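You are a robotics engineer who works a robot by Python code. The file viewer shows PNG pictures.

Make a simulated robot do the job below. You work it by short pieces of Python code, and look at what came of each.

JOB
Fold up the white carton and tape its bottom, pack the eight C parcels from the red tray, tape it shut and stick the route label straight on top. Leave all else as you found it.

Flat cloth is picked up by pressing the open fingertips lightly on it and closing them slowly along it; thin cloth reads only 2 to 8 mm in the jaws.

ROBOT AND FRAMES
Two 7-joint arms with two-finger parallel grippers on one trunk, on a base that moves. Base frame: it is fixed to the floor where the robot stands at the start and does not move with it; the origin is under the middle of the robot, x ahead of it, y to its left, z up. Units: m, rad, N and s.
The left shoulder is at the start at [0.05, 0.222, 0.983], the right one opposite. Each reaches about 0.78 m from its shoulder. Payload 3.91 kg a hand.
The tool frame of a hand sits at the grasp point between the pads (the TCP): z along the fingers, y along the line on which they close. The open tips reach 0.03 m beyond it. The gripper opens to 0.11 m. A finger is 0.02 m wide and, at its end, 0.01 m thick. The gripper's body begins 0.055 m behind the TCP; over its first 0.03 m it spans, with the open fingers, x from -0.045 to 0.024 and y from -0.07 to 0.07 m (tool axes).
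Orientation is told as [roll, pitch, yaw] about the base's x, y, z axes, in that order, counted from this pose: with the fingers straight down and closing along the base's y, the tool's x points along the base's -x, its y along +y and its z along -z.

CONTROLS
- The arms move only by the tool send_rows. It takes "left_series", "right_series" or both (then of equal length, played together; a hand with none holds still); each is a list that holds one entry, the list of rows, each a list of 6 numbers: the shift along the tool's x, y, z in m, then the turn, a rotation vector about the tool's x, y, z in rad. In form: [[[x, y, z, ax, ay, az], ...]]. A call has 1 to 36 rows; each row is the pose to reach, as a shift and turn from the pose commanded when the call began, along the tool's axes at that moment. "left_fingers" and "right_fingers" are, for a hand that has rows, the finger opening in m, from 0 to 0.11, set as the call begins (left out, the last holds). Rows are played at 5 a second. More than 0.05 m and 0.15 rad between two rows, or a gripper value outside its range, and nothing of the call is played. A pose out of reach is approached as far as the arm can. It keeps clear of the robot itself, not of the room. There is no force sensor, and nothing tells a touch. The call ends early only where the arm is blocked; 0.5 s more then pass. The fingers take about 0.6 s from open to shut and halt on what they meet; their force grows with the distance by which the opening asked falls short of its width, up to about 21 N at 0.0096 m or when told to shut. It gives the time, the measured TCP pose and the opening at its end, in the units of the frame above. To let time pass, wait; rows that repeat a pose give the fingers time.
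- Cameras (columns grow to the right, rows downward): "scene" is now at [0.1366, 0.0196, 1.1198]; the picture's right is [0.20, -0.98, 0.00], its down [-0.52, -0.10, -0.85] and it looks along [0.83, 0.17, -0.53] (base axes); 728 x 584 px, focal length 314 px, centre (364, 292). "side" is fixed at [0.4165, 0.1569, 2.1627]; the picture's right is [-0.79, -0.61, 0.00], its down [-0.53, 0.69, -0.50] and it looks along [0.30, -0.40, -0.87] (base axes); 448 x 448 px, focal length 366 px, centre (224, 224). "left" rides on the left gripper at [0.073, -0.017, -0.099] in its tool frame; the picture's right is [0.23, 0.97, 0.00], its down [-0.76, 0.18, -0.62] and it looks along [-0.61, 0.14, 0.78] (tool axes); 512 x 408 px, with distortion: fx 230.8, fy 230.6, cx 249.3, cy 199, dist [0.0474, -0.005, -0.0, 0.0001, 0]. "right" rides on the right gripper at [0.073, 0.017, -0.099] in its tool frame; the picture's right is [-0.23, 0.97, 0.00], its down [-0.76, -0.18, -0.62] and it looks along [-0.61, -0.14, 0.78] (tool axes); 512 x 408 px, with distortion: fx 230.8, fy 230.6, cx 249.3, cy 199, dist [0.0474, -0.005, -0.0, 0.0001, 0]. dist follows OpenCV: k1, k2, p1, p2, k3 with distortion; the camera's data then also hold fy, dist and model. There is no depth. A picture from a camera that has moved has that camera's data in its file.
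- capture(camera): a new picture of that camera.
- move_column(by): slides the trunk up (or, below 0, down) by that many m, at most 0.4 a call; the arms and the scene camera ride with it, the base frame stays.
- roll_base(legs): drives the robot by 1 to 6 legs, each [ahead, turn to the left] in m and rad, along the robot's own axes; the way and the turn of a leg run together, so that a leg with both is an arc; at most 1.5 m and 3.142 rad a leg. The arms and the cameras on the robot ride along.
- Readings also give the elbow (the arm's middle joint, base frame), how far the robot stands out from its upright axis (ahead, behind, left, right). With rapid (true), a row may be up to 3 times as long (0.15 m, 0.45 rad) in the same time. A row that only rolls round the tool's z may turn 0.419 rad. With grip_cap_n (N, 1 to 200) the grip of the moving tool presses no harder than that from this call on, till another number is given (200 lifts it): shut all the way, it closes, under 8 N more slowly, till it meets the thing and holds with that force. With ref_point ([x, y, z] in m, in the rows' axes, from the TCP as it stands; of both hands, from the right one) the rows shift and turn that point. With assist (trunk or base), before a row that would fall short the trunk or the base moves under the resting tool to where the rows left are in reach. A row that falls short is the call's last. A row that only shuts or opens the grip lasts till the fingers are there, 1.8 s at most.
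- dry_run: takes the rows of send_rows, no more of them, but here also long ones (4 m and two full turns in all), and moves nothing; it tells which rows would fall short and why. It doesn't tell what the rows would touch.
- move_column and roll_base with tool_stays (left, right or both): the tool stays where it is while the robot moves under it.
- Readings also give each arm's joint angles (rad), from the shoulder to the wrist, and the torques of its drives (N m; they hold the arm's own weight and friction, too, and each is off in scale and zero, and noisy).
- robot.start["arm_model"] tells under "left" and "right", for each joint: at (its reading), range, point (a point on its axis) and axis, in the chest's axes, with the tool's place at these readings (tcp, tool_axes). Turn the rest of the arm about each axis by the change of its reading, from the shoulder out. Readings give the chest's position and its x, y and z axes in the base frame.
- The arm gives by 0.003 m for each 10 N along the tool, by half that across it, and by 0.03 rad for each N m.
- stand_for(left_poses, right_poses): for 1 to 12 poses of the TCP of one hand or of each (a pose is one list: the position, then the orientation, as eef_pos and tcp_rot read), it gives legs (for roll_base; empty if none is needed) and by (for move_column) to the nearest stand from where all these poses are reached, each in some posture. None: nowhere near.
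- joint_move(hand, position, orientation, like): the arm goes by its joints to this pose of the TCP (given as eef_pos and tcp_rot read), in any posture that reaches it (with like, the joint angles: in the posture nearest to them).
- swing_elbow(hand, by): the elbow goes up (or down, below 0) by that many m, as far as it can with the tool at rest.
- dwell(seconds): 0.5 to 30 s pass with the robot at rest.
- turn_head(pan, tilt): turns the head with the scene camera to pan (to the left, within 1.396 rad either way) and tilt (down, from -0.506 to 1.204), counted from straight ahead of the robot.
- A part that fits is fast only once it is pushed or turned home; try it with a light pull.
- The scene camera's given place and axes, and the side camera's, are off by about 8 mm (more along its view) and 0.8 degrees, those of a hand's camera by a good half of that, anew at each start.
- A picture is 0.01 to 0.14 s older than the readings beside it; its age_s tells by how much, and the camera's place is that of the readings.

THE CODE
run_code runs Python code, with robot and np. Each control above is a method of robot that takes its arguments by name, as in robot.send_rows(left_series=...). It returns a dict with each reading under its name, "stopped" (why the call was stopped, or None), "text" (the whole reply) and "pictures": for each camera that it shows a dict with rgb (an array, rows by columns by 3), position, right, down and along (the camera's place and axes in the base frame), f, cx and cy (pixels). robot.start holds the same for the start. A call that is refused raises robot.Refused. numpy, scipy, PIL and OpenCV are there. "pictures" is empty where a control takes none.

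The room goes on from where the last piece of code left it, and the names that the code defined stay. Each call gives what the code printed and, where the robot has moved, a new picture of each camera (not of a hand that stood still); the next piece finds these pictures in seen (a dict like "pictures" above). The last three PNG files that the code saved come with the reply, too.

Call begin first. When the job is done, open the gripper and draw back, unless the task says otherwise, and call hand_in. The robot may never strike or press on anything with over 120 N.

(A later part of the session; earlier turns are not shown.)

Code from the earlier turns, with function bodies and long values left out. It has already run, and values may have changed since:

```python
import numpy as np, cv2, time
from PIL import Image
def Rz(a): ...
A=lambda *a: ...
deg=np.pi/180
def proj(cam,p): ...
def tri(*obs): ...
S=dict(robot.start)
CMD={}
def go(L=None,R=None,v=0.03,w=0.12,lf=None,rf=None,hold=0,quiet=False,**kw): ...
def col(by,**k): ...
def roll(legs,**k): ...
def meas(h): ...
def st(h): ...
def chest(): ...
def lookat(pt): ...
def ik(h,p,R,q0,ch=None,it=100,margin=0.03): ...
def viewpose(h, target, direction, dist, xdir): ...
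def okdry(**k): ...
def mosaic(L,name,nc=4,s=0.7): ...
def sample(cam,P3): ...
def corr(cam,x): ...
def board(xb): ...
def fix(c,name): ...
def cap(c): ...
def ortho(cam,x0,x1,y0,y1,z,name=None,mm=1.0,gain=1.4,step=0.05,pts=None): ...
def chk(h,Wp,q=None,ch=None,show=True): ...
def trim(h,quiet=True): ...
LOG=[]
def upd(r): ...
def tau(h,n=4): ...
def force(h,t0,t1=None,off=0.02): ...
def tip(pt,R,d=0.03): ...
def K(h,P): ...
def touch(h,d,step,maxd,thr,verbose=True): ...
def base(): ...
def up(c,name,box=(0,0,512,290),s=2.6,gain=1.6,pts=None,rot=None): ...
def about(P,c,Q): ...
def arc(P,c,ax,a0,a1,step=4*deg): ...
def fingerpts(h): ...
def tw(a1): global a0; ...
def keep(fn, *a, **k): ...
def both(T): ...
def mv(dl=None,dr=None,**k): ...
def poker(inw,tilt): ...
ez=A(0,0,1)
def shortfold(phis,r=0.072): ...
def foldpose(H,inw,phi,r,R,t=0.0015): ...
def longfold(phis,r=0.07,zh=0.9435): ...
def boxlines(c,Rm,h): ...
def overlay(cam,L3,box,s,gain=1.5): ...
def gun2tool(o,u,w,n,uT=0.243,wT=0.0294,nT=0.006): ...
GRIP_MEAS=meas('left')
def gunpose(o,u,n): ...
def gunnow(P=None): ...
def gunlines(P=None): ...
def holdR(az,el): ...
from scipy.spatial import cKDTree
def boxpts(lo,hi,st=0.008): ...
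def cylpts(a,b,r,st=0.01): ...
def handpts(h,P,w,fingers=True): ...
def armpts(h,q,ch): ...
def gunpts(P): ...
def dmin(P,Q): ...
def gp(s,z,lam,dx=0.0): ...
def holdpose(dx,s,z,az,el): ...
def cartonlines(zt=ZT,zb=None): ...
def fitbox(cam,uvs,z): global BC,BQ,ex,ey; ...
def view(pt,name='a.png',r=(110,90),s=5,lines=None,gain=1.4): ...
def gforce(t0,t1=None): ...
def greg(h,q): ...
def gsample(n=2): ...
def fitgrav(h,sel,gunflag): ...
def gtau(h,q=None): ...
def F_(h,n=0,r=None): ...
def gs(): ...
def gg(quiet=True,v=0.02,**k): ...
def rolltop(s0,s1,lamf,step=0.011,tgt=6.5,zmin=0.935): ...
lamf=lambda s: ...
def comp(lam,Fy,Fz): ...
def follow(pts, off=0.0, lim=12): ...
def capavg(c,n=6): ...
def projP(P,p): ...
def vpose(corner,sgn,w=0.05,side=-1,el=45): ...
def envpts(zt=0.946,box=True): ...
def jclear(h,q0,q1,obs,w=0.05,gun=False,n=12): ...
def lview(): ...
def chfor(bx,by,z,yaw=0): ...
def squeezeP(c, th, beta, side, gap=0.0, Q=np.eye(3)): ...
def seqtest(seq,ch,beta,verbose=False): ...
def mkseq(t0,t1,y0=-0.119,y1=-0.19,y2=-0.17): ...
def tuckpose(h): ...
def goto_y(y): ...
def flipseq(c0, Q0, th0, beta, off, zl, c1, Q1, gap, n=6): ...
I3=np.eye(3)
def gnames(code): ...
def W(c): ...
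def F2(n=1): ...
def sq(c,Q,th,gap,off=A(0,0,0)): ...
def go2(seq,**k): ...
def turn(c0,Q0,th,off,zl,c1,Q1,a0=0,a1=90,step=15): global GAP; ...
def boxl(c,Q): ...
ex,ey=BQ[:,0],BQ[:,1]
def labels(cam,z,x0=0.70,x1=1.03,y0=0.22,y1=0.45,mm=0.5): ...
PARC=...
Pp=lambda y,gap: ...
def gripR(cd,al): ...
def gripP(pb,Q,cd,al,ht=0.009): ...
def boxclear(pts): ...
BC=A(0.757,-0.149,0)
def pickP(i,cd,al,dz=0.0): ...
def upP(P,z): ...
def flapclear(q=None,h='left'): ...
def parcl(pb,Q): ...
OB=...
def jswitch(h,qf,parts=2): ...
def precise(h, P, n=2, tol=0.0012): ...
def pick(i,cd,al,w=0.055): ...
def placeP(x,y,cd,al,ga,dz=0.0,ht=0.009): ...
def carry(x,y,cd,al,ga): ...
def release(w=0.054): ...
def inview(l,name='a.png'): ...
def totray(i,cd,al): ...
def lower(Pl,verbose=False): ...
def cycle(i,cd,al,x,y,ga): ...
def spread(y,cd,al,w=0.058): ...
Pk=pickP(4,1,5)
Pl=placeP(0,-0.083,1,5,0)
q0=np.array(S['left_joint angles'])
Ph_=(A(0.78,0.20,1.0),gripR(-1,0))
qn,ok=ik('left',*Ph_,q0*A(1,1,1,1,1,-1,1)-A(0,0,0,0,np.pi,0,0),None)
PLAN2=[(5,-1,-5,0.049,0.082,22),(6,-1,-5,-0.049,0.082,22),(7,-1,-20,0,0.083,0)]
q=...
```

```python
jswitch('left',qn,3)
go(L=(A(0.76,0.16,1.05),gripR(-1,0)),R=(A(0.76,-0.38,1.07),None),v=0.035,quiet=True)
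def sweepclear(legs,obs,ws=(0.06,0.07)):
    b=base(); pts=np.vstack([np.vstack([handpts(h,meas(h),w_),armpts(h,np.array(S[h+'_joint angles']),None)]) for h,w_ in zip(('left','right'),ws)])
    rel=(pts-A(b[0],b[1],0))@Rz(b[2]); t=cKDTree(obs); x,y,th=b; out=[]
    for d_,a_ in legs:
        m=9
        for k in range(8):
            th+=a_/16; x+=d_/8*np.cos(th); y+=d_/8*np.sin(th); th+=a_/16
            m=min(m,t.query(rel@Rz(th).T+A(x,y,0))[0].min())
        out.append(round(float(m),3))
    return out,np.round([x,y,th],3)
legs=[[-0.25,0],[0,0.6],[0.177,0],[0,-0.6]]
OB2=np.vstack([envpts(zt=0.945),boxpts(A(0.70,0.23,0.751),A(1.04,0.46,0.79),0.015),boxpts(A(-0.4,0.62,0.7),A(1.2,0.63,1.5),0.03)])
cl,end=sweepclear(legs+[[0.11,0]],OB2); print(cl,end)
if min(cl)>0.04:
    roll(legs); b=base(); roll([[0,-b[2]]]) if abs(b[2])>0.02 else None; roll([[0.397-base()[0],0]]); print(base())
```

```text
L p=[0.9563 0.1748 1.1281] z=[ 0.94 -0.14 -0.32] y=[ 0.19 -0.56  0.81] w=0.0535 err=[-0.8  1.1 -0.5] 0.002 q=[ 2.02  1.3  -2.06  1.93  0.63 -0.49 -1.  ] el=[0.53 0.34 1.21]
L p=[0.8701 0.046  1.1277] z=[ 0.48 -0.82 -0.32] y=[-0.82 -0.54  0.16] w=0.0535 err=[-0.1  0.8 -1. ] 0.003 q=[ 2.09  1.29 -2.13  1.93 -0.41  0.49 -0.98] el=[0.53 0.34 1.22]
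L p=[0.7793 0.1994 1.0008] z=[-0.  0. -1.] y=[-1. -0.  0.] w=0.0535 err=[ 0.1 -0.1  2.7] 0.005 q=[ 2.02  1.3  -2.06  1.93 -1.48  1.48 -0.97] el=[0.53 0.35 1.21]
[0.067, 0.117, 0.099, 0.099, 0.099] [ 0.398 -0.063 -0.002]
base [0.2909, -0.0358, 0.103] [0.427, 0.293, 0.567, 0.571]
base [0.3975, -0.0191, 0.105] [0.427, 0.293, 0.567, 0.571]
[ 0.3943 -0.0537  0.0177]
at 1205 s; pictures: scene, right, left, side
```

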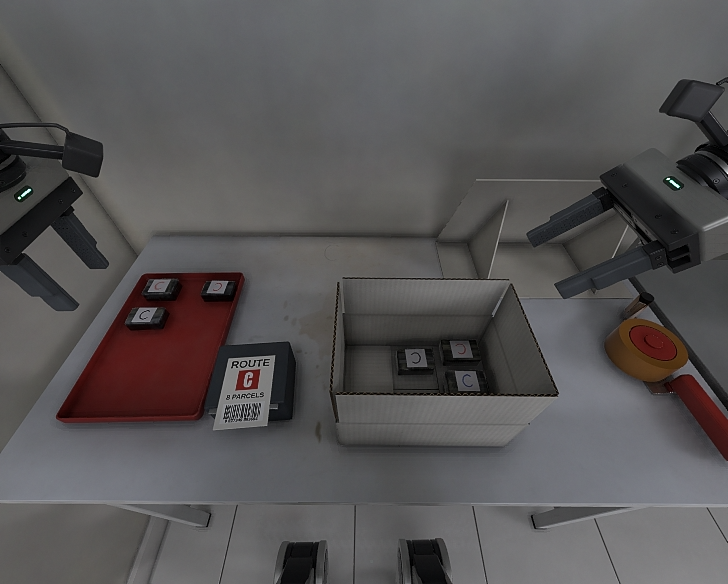

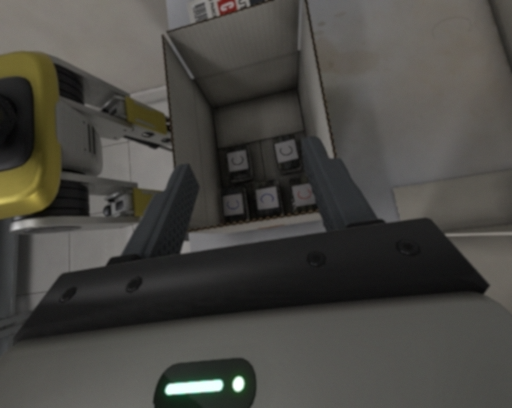

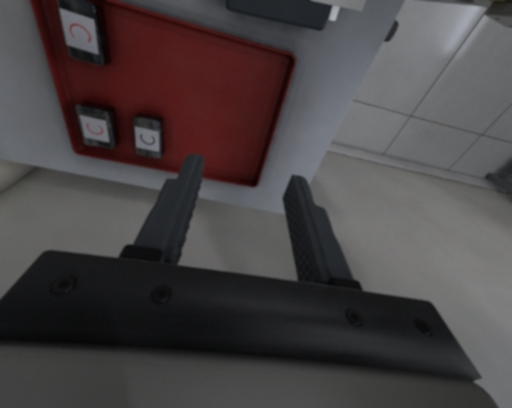

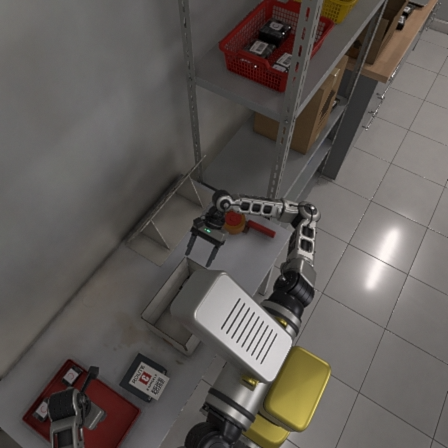

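```python
go(R=(CMD['right'][0]+A(0,-0.09,0.03),None),v=0.03,quiet=True); col(1.13-chest()[0][2])
lookat(A(0.82,0.05,0.80))
l=capavg('left',3); sc=capavg('scene',3)
La,_=labels(l,0.782); Lb,_=labels(sc,0.782); print(La.round(4),Lb.round(4),sep='\n')
for a in La:
    k=np.argmin(np.hypot(*(Lb[:,:2]-a[:2]).T)); print(tri((l,*proj(l,A(a[0],a[1],0.782))),(sc,*proj(sc,A(Lb[k,0],Lb[k,1],0.782)))))
view(BC+ez*0.85,'a.png',r=(150,120),s=4,lines=boxl(A(BC[0],BC[1],0.802),I3),gain=1.5)
print(cycle(*PLAN2[0]))
```

```text
chest [0.399, -0.0228, 1.1321] [-0.371, 0.111]
[[ 0.9018  0.3858  0.     37.5    36.5   ]
 [ 0.9768  0.262   0.     36.     36.5   ]
 [ 0.9803  0.3892  1.9092 36.8129 37.4625]]
[[ 0.8992  0.3855  0.     37.     36.5   ]
 [ 0.9752  0.2622  0.     36.5    37.5   ]
 [ 0.9788  0.3896  1.8183 37.608  36.7355]]
(array([0.9034, 0.3892, 0.7773]), array([0.0005, 0.0005]))
(array([0.977 , 0.2627, 0.7808]), array([0.0006, 0.0006]))
(array([0.9818, 0.3915, 0.7793]), array([0.0006, 0.0006]))
pick 5 err [-1.2 -0.7 -0.3] w 0.0438 F [ 0.1 -0.4  0. ]
forearm 0.016 hand 0.0054 elbow [0.65 0.22 1.33]
down -0.003 [-0.7 -0.   0.2] [ 0.3 -0.8 -5.2] 0.016
rel [ 0.2 -0.1 -0.6]
True
at 1251 s; pictures: scene, right, left, side, a.png, b.png
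```

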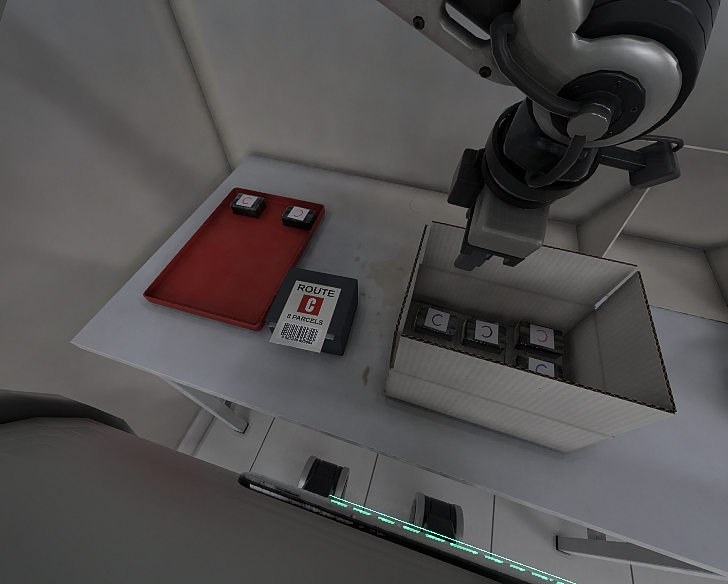

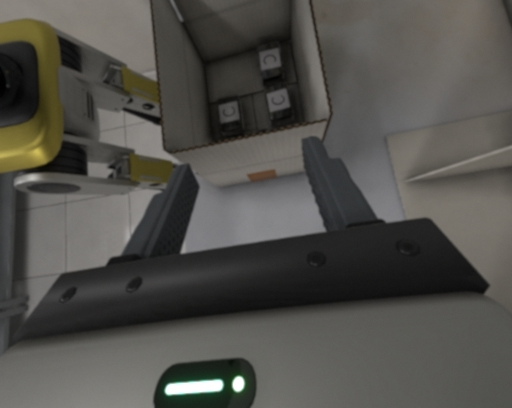

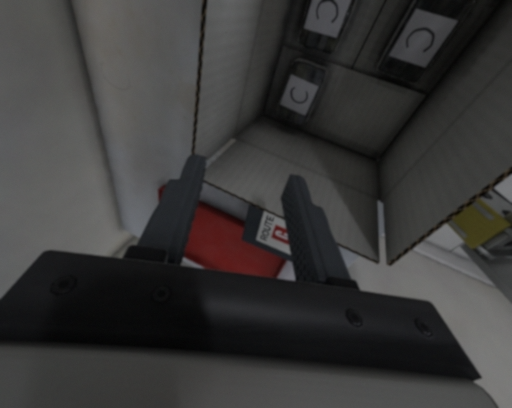

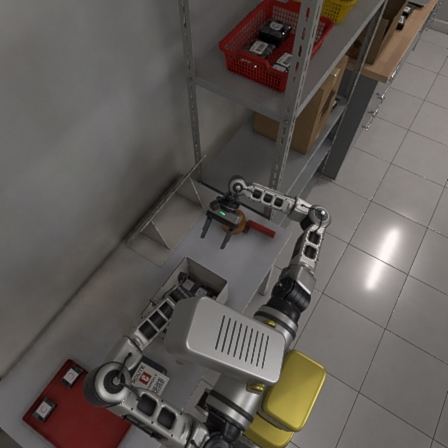

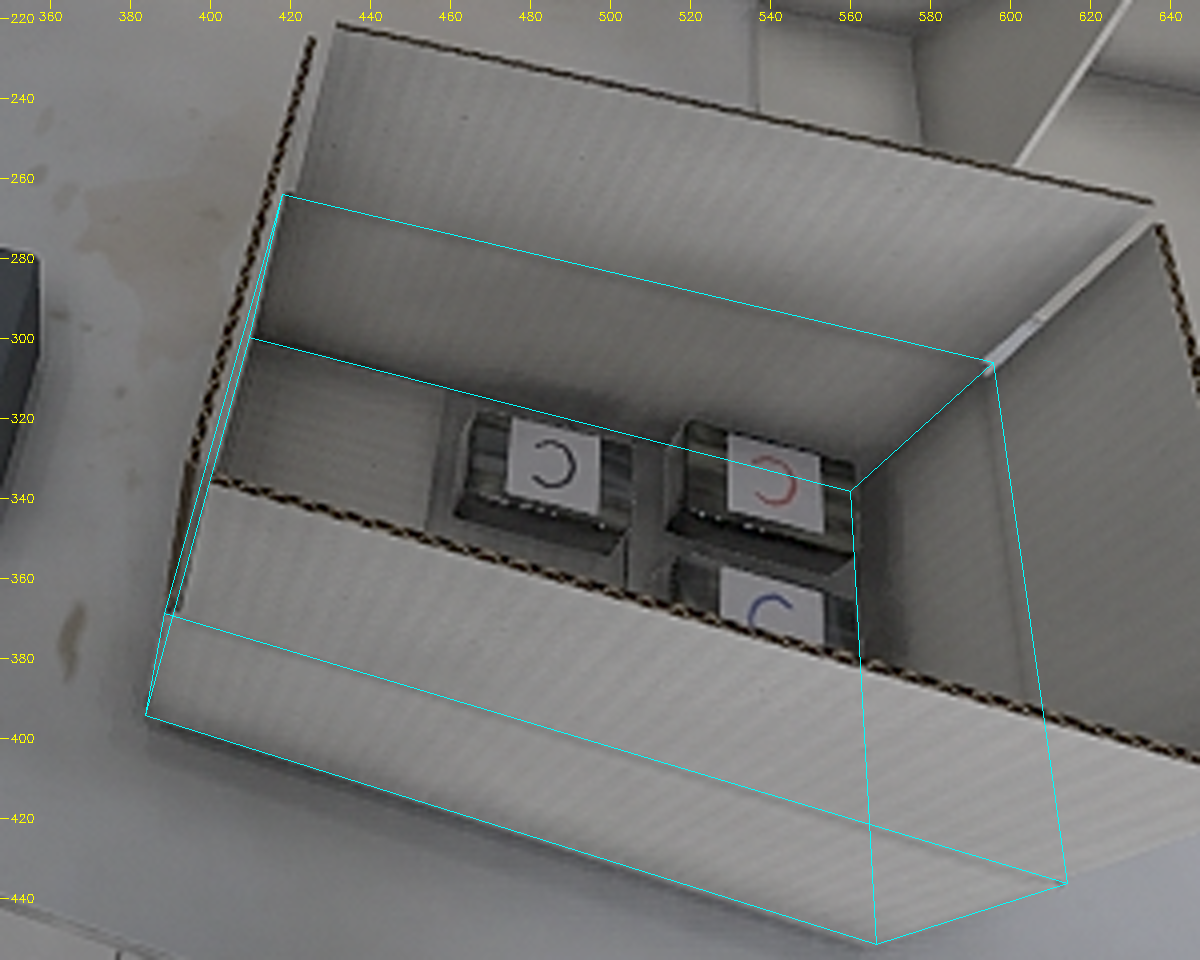

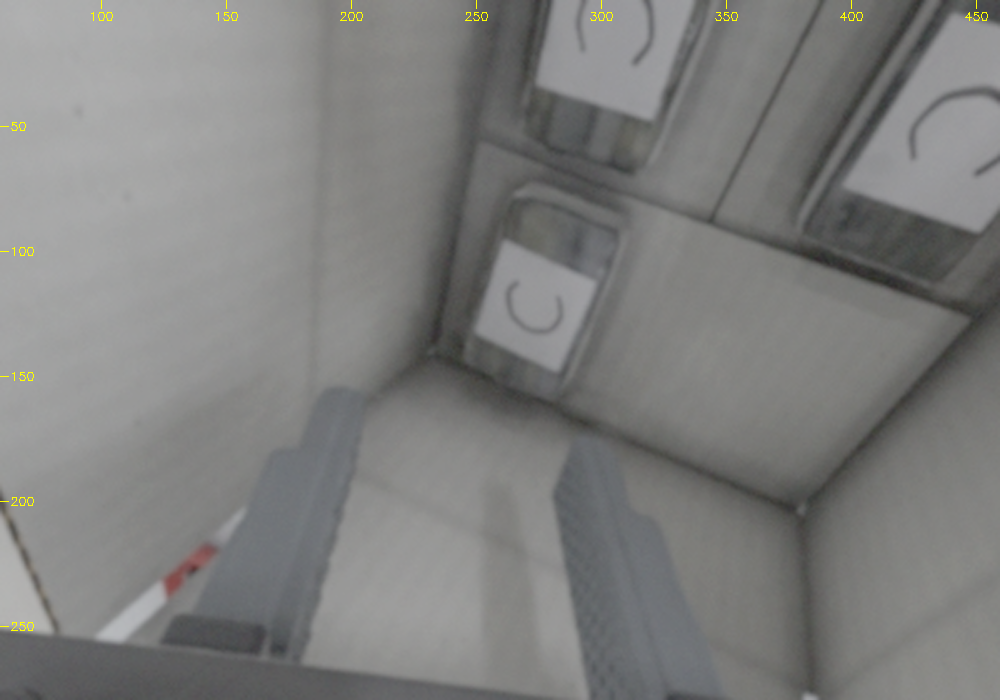

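```python
PARC[6]=(0.976,0.2623,-0.3,0.782); PARC[7]=(0.9795,0.390,1.9,0.782)
ok=cycle(*PLAN2[1]); print(ok)
if ok: print(spread(0.083,-1,-10))
```

```text
pick 6 err [-1.4  2.6  0.4] w 0.0181 F [-0.2 -0.1  0.3]
False
at 1266 s; pictures: scene, left, side
```

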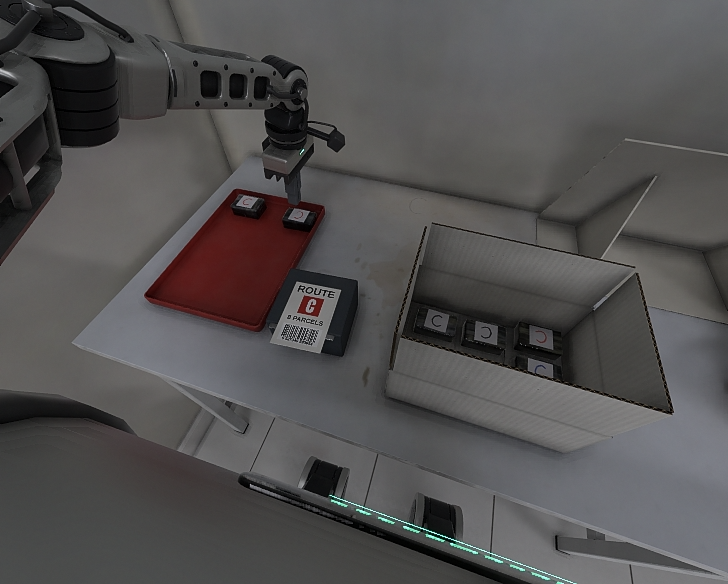

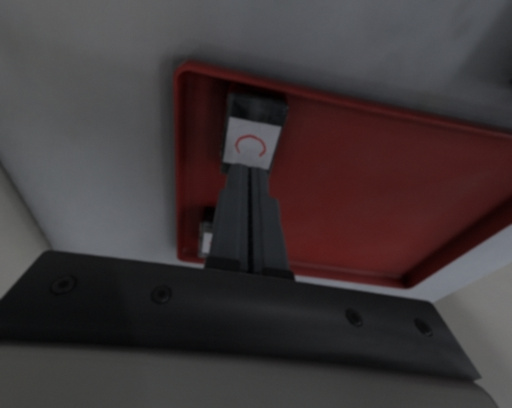

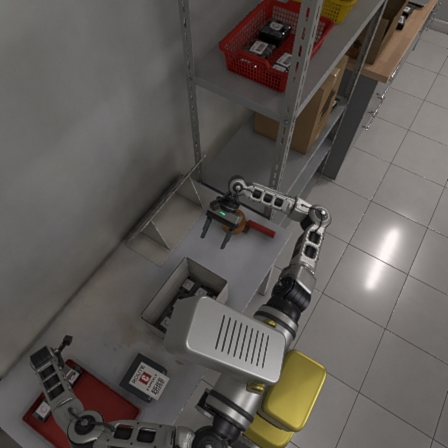

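```python
go(L=upP(CMD['left'],0.88),lf=0.057,v=0.02,quiet=True)
l=capavg('left',3); sc=capavg('scene',3)
La,_=labels(l,0.781,x0=0.92,x1=1.03); Lb,_=labels(sc,0.781); print(La.round(4),Lb.round(4),sep='\n')
Image.fromarray(overlay(l,parcl(A(*PARC[6][:2],0.7545),Rz(PARC[6][2]*deg)),(150,30,350,230),5,gain=1.9)).save('a.png')
print([ (x['time_s'],x.get('left_width')) if isinstance(x,dict) else None for x in LOG[-8:]])
```

```text
[[ 0.9725  0.2614  2.2026 35.8389 36.4346]
 [ 0.9777  0.3902  1.5911 36.4443 36.5137]]
[[ 0.9744  0.2616  1.3639 37.4061 37.0847]
 [ 0.9799  0.3904  1.5482 37.5403 37.1081]]
[(1260.5, 0.0568), (1261.0, 0.0568), (1261.5, 0.0568), (1263.4, 0.0432), (1265.2, 0.0181), (1265.7, 0.0004), (1266.2, 0.0004), (1267.4, 0.0574)]
at 1267 s; pictures: scene, left, side, a.png
```

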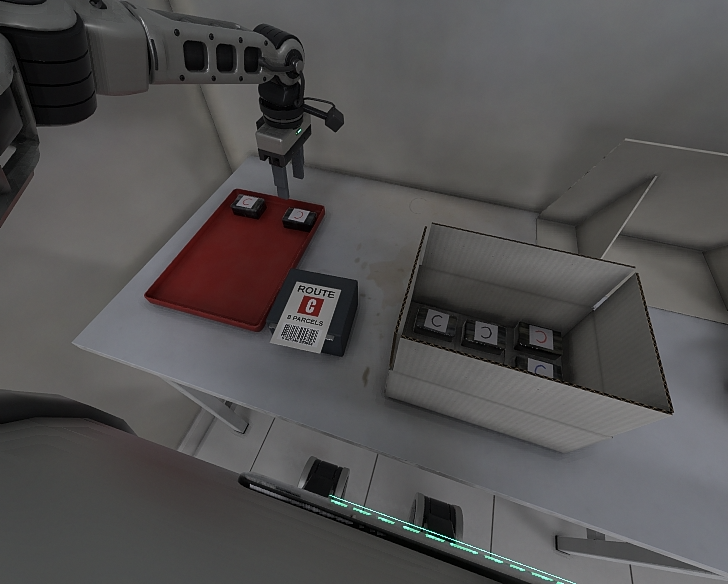

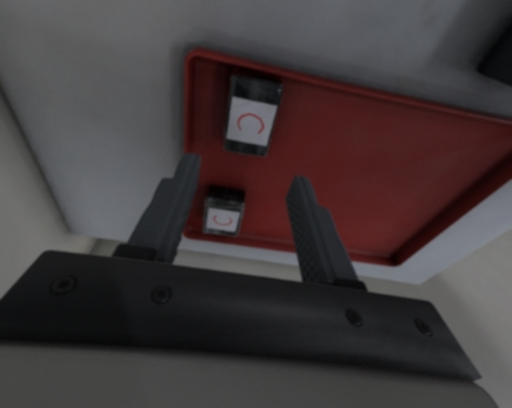

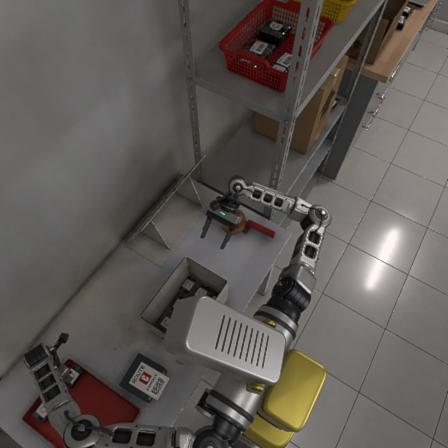

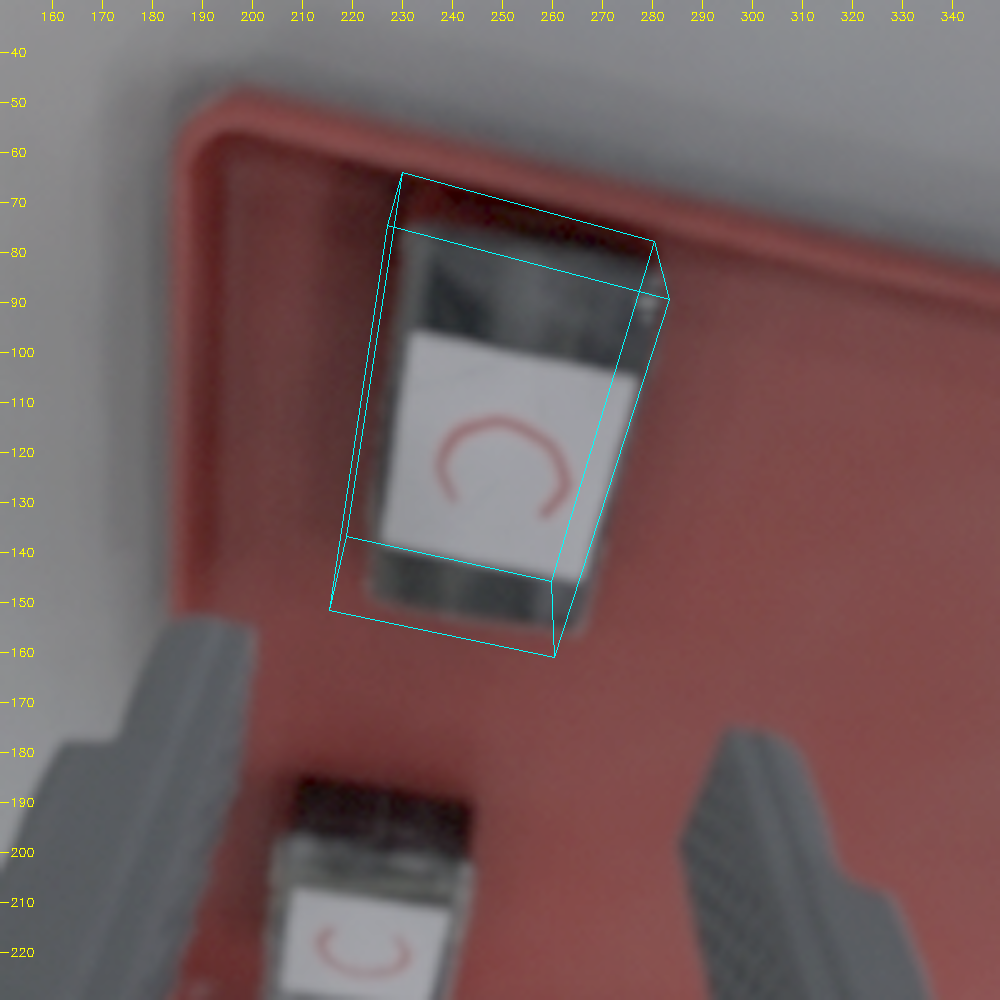

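```python
HT=0.004
def pick2(i,cd,al,w=0.056,cap_=15):
    x,y,yaw,zt=PARC[i]; Pk=gripP(A(x,y,0.7545),Rz(yaw*deg),cd,al,HT)
    go(L=upP(Pk,0.86),lf=w,v=0.035,w=0.15,quiet=True)
    c=precise('left',(Pk[0]+ez*0.031,Pk[1])); f0=F_('left',2)
    for dz in (0.016,0.005,0.0):
        go(L=(Pk[0]+c+ez*dz,Pk[1]),v=0.012,quiet=True); F=F_('left',2)-f0
        if F[2]<-3: print('touch',dz,F); go(L=(Pk[0]+ez*0.04,Pk[1]),quiet=True); return None
    go(L=CMD['left'],lf=0.0,hold=5,quiet=True,grip_cap_n=cap_); Pm=meas('left'); ws=[S['left_width']]; ims=[cap('left')]
    go(L=(Pk[0]+c+ez*0.008,Pk[1]),v=0.004,quiet=True); ws.append(S['left_width']); ims.append(cap('left'))
    upd(robot.dwell(seconds=3)); ws.append(S['left_width']); ims.append(cap('left'))
    Image.fromarray(np.hstack([up(x_,None,box=(190,100,320,250),s=3,gain=2) for x_ in ims])).save('a.png')
    print('err',np.round((Pm[0]-Pk[0])*1000,1),ws,F_('left',2)-f0); return Pm
PARC[6]=(0.9735,0.2615,1.8,0.781)
pick2(6,-1,-5);
```

```text
err [0.  0.3 0.3] [0.0436, 0.0436, 0.0436] [0.  0.2 0.5]
at 1283 s; pictures: scene, left, side, a.png
```

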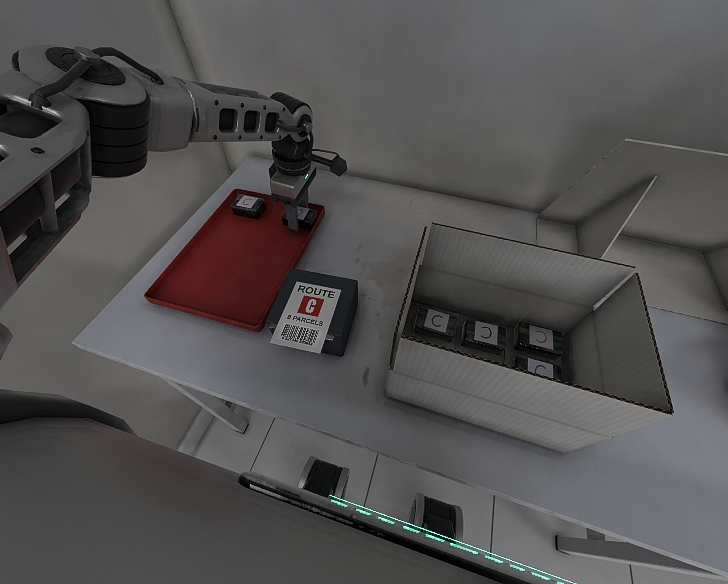

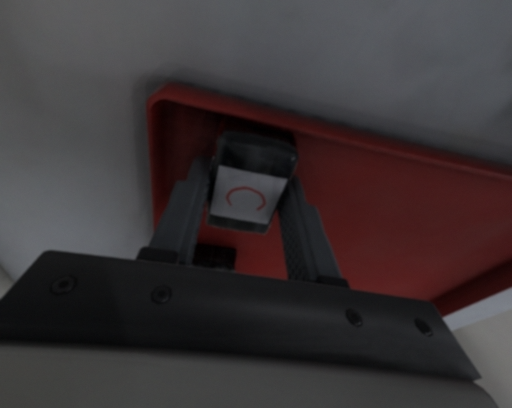

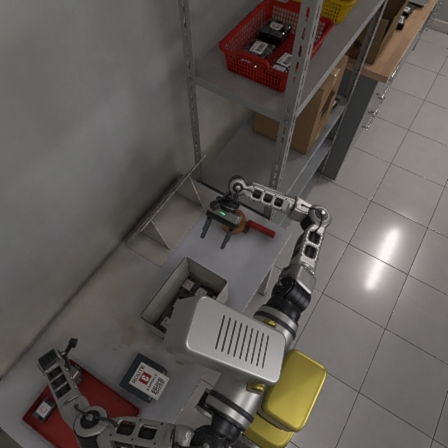

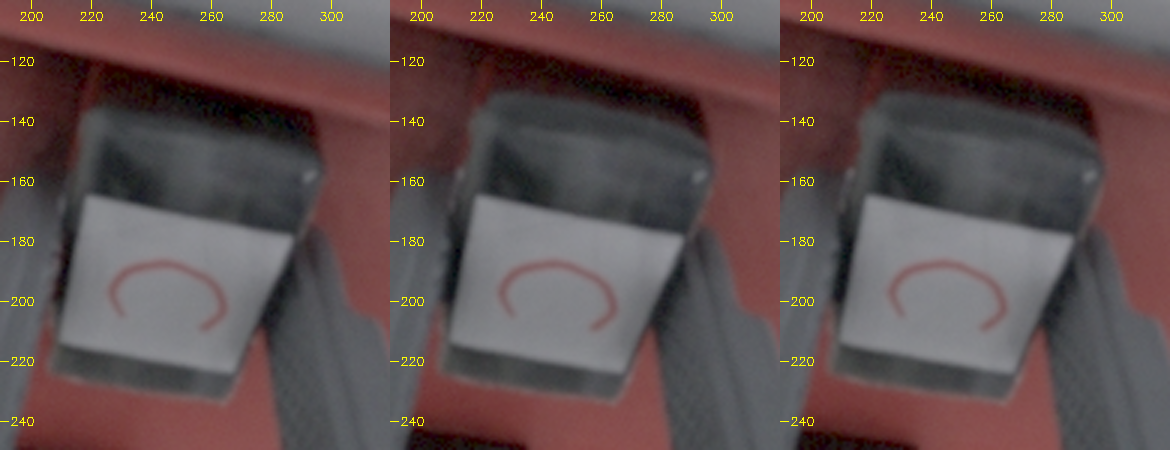

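```python
def carry(x,y,cd,al,ga,ht=0.009):
    Pl=placeP(x,y,cd,al,ga,ht=ht); p,R=CMD['left']
    seq=[(A(p[0],p[1],0.88),R),(A(0.80,0.16,1.0),R),upP(Pl,1.005)]
    if not okdry(L=seq+[Pl]): return None
    go(L=seq,v=0.022,w=0.08,quiet=True)
    q=chk('left',[Pl],show=False); fc=flapclear(q)
    print('forearm',fc,'hand',min(boxclear(handpts('left',Pl,0.052)+ez*h_) for h_ in (0,0.03,0.06,0.1)),'w',S['left_width'])
    return Pl if fc>0.008 and S['left_width']>0.038 else None
mv(dl=(-0.003,0.012,0),v=0.005,quiet=True); mv(dl=(0,0,0.02),v=0.006,quiet=True); print(S['left_width'],F_('left',2))
if S['left_width']>0.042:
    Pl=carry(-0.049,0.082,-1,-5,22,ht=HT+0.001)
    if Pl is not None and lower(Pl):
        l=release(S['left_width']+0.007); up(l,'b.png',box=(60,0,460,280),s=2.5,gain=2.5)
```

```text
0.0436 [ 0.  -0.   0.5]
forearm 0.015 hand 0.0054 w 0.0436
down -0.003 [ 0.6  0.9 -0.9] [-1.3 -0.9 -2.9] 0.013
rel [-0.3 -0.2 -0.2]
at 1314 s; pictures: scene, left, side, b.png
```

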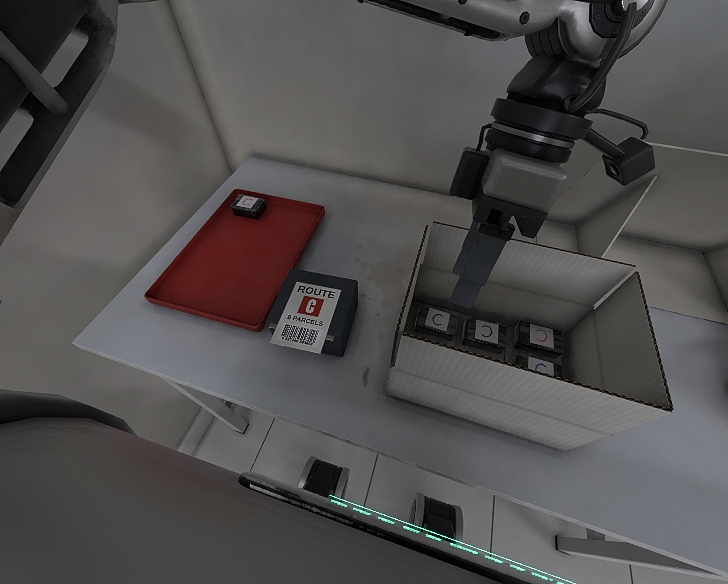

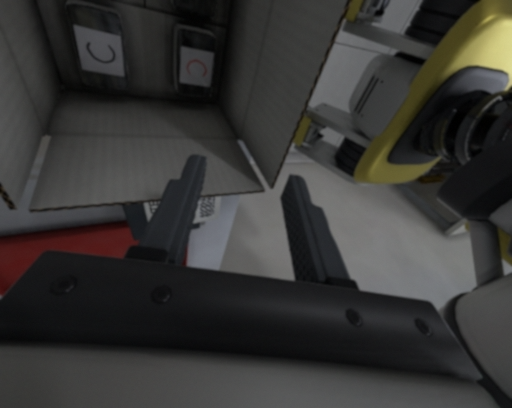

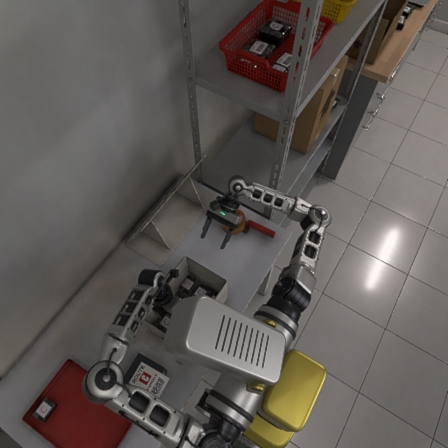

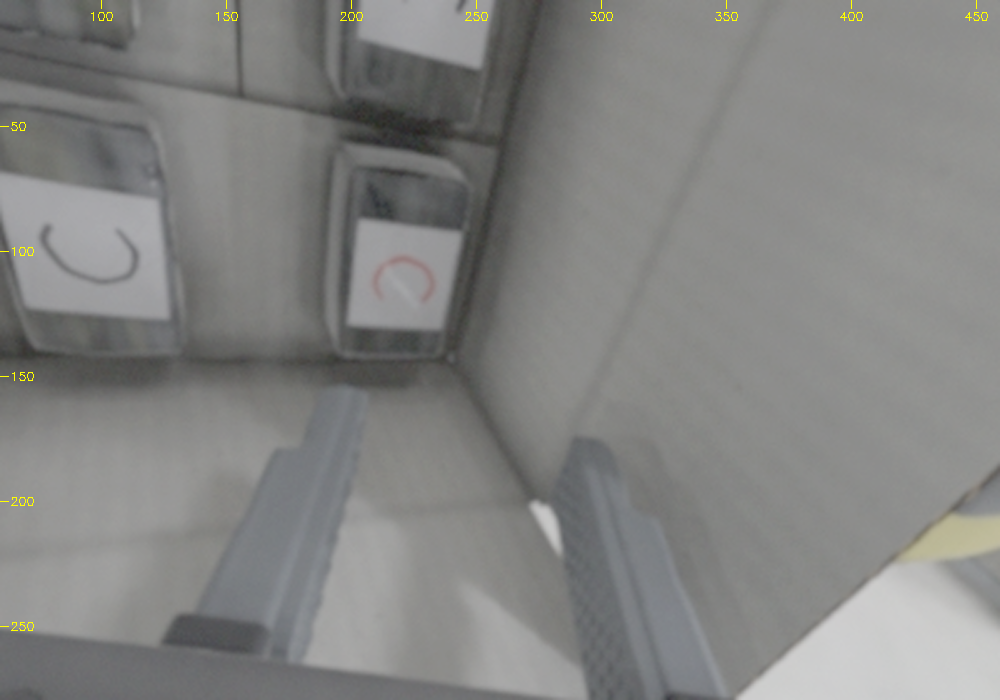

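```python
ok=spread(0.083,-1,-10); print(ok)
PARC[7]=(0.979,0.390,1.7,0.782)
if ok and totray(7,-1,-20): pick2(7,-1,-20,w=0.055)
```

```text
hand 0.0116
forearm 0.037
0.0575 [-0.1  0.1 -0.3]
True
err [ 0.6 -0.9 -2.1] [0.0471, 0.0471, 0.0471] [0.2 0.2 0.2]
at 1356 s; pictures: scene, left, side, b.png, a.png
```

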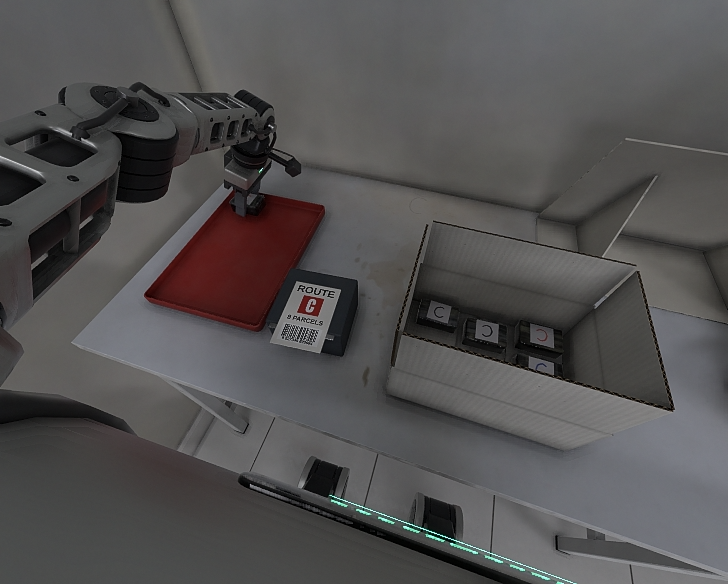

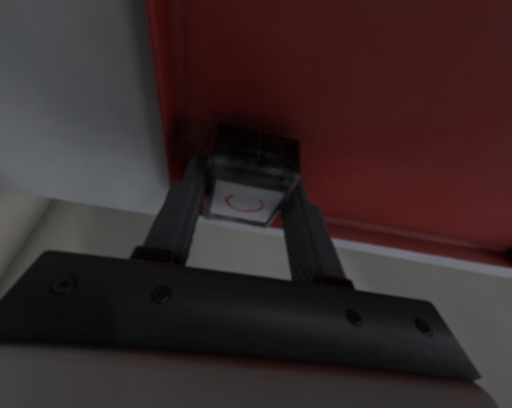

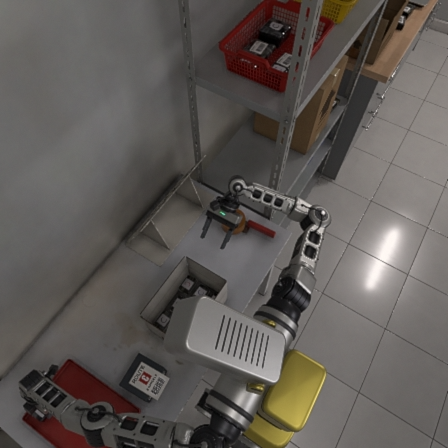

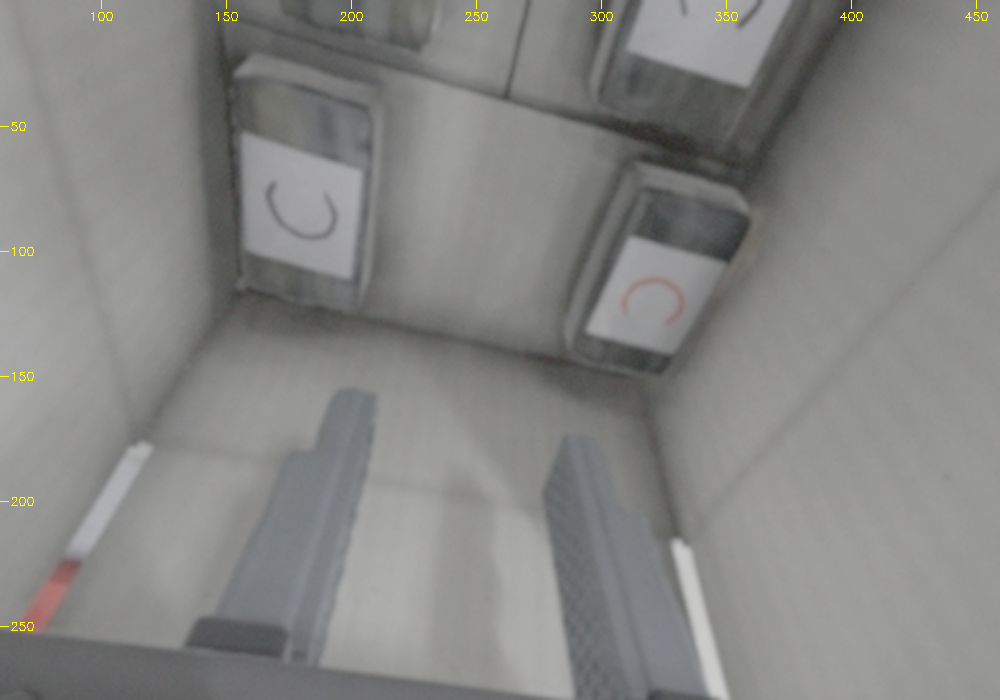

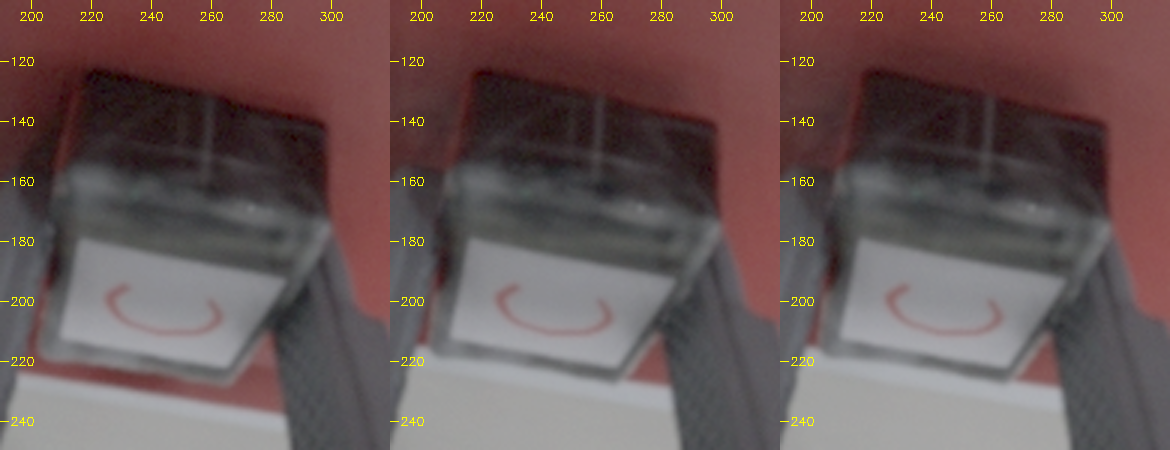

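```python
mv(dl=(-0.008,-0.008,0.002),v=0.005,quiet=True); mv(dl=(0,0,0.02),v=0.006,quiet=True); print(S['left_width'],F_('left',2))
if S['left_width']>0.045:
    Pl=carry(0.0,0.082,-1,-20,0,ht=HT-0.001)
    if Pl is not None and lower(Pl):
        l=release(S['left_width']+0.006); up(l,'b.png',box=(60,0,460,280),s=2.5,gain=2.5)
        PV=viewpose('left',BC+ez*0.78,A(0,0,-1.0),0.36,A(0,-1,0.5))
        if okdry(L=PV): go(L=PV,lf=0.1,v=0.03,quiet=True)
        l=capavg('left',3); up(l,'a.png',box=(60,0,460,260),s=2.5,gain=2.2)
```

```text
0.0471 [-0.  -0.2  0.8]
forearm 0.044 hand 0.0175 w 0.0471
down -0.001 [ 0.5  0.6 -0.2] [ 0.1 -0.3 -4.2] 0.042
rel [-0. -0.  0.]
at 1389 s; pictures: scene, left, side, b.png, a.png
```

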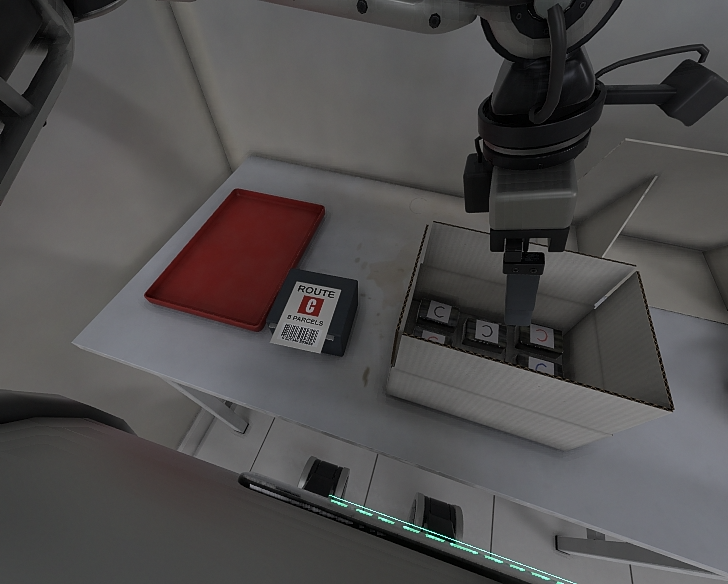

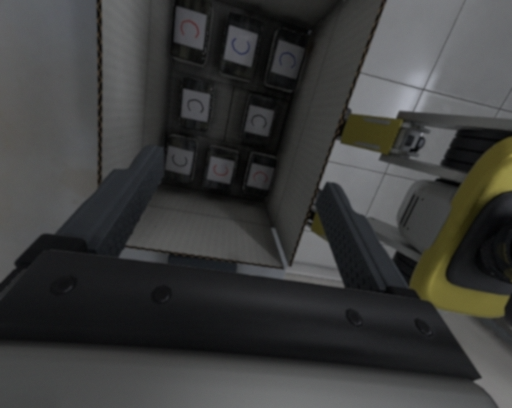

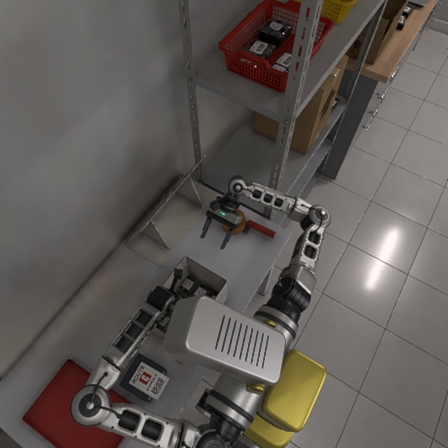

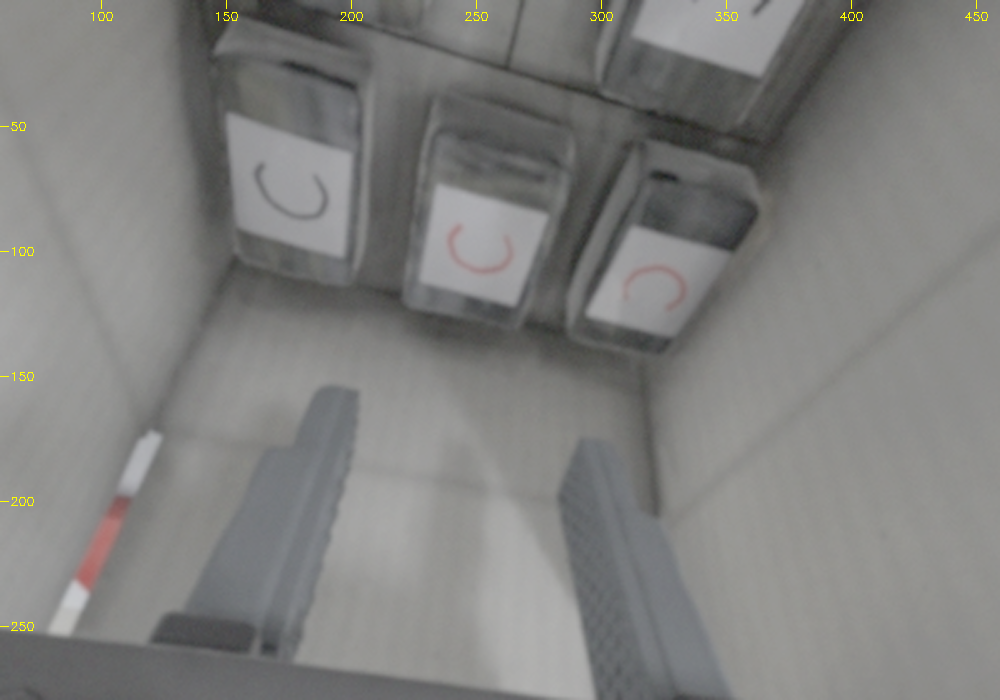

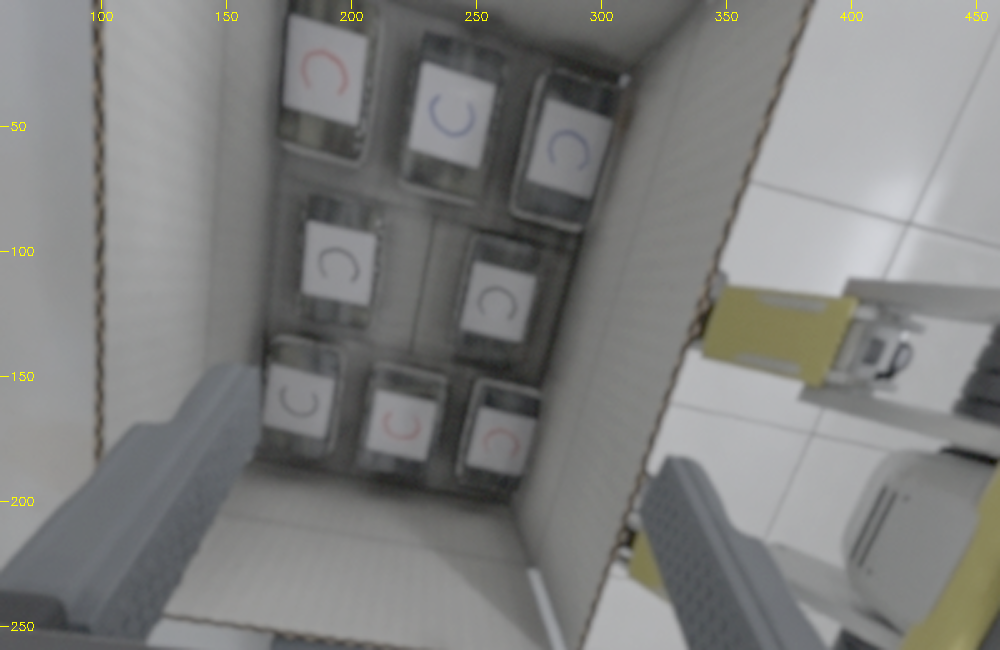

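```python
go(L=(A(0.78,0.12,1.06),gripR(-1,0)),R=(A(0.76,-0.30,1.07),None),lf=0.0,rf=0.0,v=0.035,quiet=True,grip_cap_n=200)
b=base(); legs=[[-0.30,0],[0,-0.6-b[2]],[(b[1]+0.15)/np.sin(0.6),0],[0,0.6]]
OB2=np.vstack([envpts(zt=0.945),boxpts(A(0.70,0.23,0.751),A(1.04,0.46,0.77),0.015),boxpts(A(-0.4,0.62,0.7),A(1.2,0.63,1.5),0.03),gunpts(GRIP_MEAS)])
cl,end=sweepclear(legs+[[0.085,0]],OB2,(0,0)); print(cl,end)
if min(cl)>0.04:
    roll(legs); b=base(); roll([[0,-b[2]]]) if abs(b[2])>0.02 else None; roll([[0.32-base()[0],0]]); print(base())
lookat(BC+ez*0.87)
HL=BC+ey*0.131+ez*0.851; HR=BC-ey*0.131+ez*0.851; RpL=poker(-ey,25*deg); RpR=poker(ey,25*deg)
sf=shortfold([-15,30,60,90,125]); lf_=longfold([-14,30,60,97],zh=0.8545)
for h,k in (('left','L'),('right','R')):
    Wp=[upP(sf[k][0],1.02)]+sf[k]+[upP(sf[k][-1],1.02),upP(lf_[k][0],1.02)]+lf_[k]; chk(h,Wp)
sc,im=view(BC+ez*0.85,'a.png',r=(150,120),s=4,lines=boxl(A(BC[0],BC[1],0.802),I3),gain=1.5)
```

```text
[0.097, 0.159, 0.087, 0.087, 0.069] [ 0.321 -0.155 -0.   ]
base [0.2484, -0.1333, 0.094] [0.443, 0.293, 0.486, 0.575]
base [0.3348, -0.1285, 0.096] [0.444, 0.293, 0.486, 0.575]
[ 0.3223 -0.1572  0.0087]
False [0.757 0.024 1.02 ] [ 1.13  0.61 -0.64  2.19 -1.54  1.98 -2.97] [0.6  0.23 1.04]
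False [0.757 0.024 0.943] [ 2.2   0.67 -2.54  2.22 -1.86  0.45 -2.97] [0.57 0.24 1.26]
False [ 0.757 -0.031  0.937] [ 2.2   0.52 -2.54  2.16 -1.77  0.35 -2.97] [0.59 0.21 1.27]
False [ 0.757 -0.059  0.912] [ 2.14  0.44 -2.54  2.1  -1.75  0.3  -2.97] [0.61 0.18 1.27]
False [ 0.757 -0.086  0.884] [ 2.07  0.35 -2.54  2.02 -1.73  0.25 -2.97] [0.63 0.16 1.25]
False [ 0.757 -0.074  0.842] [ 1.94  0.38 -2.54  1.96 -1.83  0.25 -2.97] [0.64 0.17 1.22]
False [ 0.757 -0.074  1.02 ] [ 1.86  0.88 -1.71  2.11 -1.61  1.15 -2.97] [0.56 0.28 1.19]
False [ 0.881 -0.121  1.02 ] [ 1.72  0.62 -1.65  1.72 -1.42  0.93 -2.97] [0.62 0.23 1.17]
False [ 0.881 -0.121  0.942] [ 2.1   0.45 -2.47  1.76 -1.55  0.13 -2.97] [0.61 0.19 1.26]
False [ 0.831 -0.13   0.943] [ 2.05  0.76 -2.24  1.88 -1.71  0.46 -2.97] [0.57 0.26 1.23]
False [ 0.804 -0.13   0.917] [ 1.93  0.24 -2.54  1.42 -2.83 -0.73 -1.65] [0.65 0.13 1.22]
False [ 0.775 -0.13   0.878] [ 1.88  0.27 -2.54  1.54 -2.83 -0.59 -1.73] [0.65 0.14 1.21]
False [ 0.757 -0.322  1.02 ] [ 1.13  0.59 -0.65  2.19 -1.55  1.98 -2.97] [ 0.61 -0.53  1.04]
False [ 0.757 -0.322  0.943] [ 2.2   0.66 -2.54  2.22 -1.83  0.44 -2.97] [ 0.58 -0.55  1.26]
False [ 0.757 -0.267  0.937] [ 2.2   0.5  -2.54  2.16 -1.74  0.34 -2.97] [ 0.6  -0.51  1.28]
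False [ 0.757 -0.239  0.912] [ 2.14  0.41 -2.54  2.09 -1.72  0.28 -2.97] [ 0.61 -0.49  1.27]
False [ 0.757 -0.212  0.884] [ 2.07  0.32 -2.54  2.01 -1.7   0.24 -2.97] [ 0.63 -0.46  1.26]
False [ 0.757 -0.224  0.842] [ 1.95  0.35 -2.54  1.95 -1.8   0.24 -2.97] [ 0.64 -0.47  1.22]
False [ 0.757 -0.224  1.02 ] [ 1.92  0.81 -1.79  2.1  -1.59  1.1  -2.97] [ 0.58 -0.58  1.2 ]
False [ 0.633 -0.177  1.02 ] [ 2.54  0.51 -2.45  2.44 -1.57  0.14 -2.97] [ 0.54 -0.51  1.34]
True [ 0.633 -0.177  0.942] [ 2.06  0.64 -2.3   2.41 -2.2   0.38 -2.66] [ 0.6  -0.54  1.24]
True [ 0.683 -0.168  0.943] [ 2.18  0.48 -2.43  2.21 -1.97  0.15 -2.81] [ 0.6  -0.5   1.28]
True [ 0.71  -0.168  0.917] [ 2.12  0.41 -2.49  2.1  -1.97  0.07 -2.85] [ 0.62 -0.48  1.26]
True [ 0.739 -0.168  0.878] [ 2.01  0.34 -2.54  1.94 -1.99 -0.02 -2.87] [ 0.64 -0.47  1.24]
at 1400 s; pictures: scene, right, left, side, a.png
```

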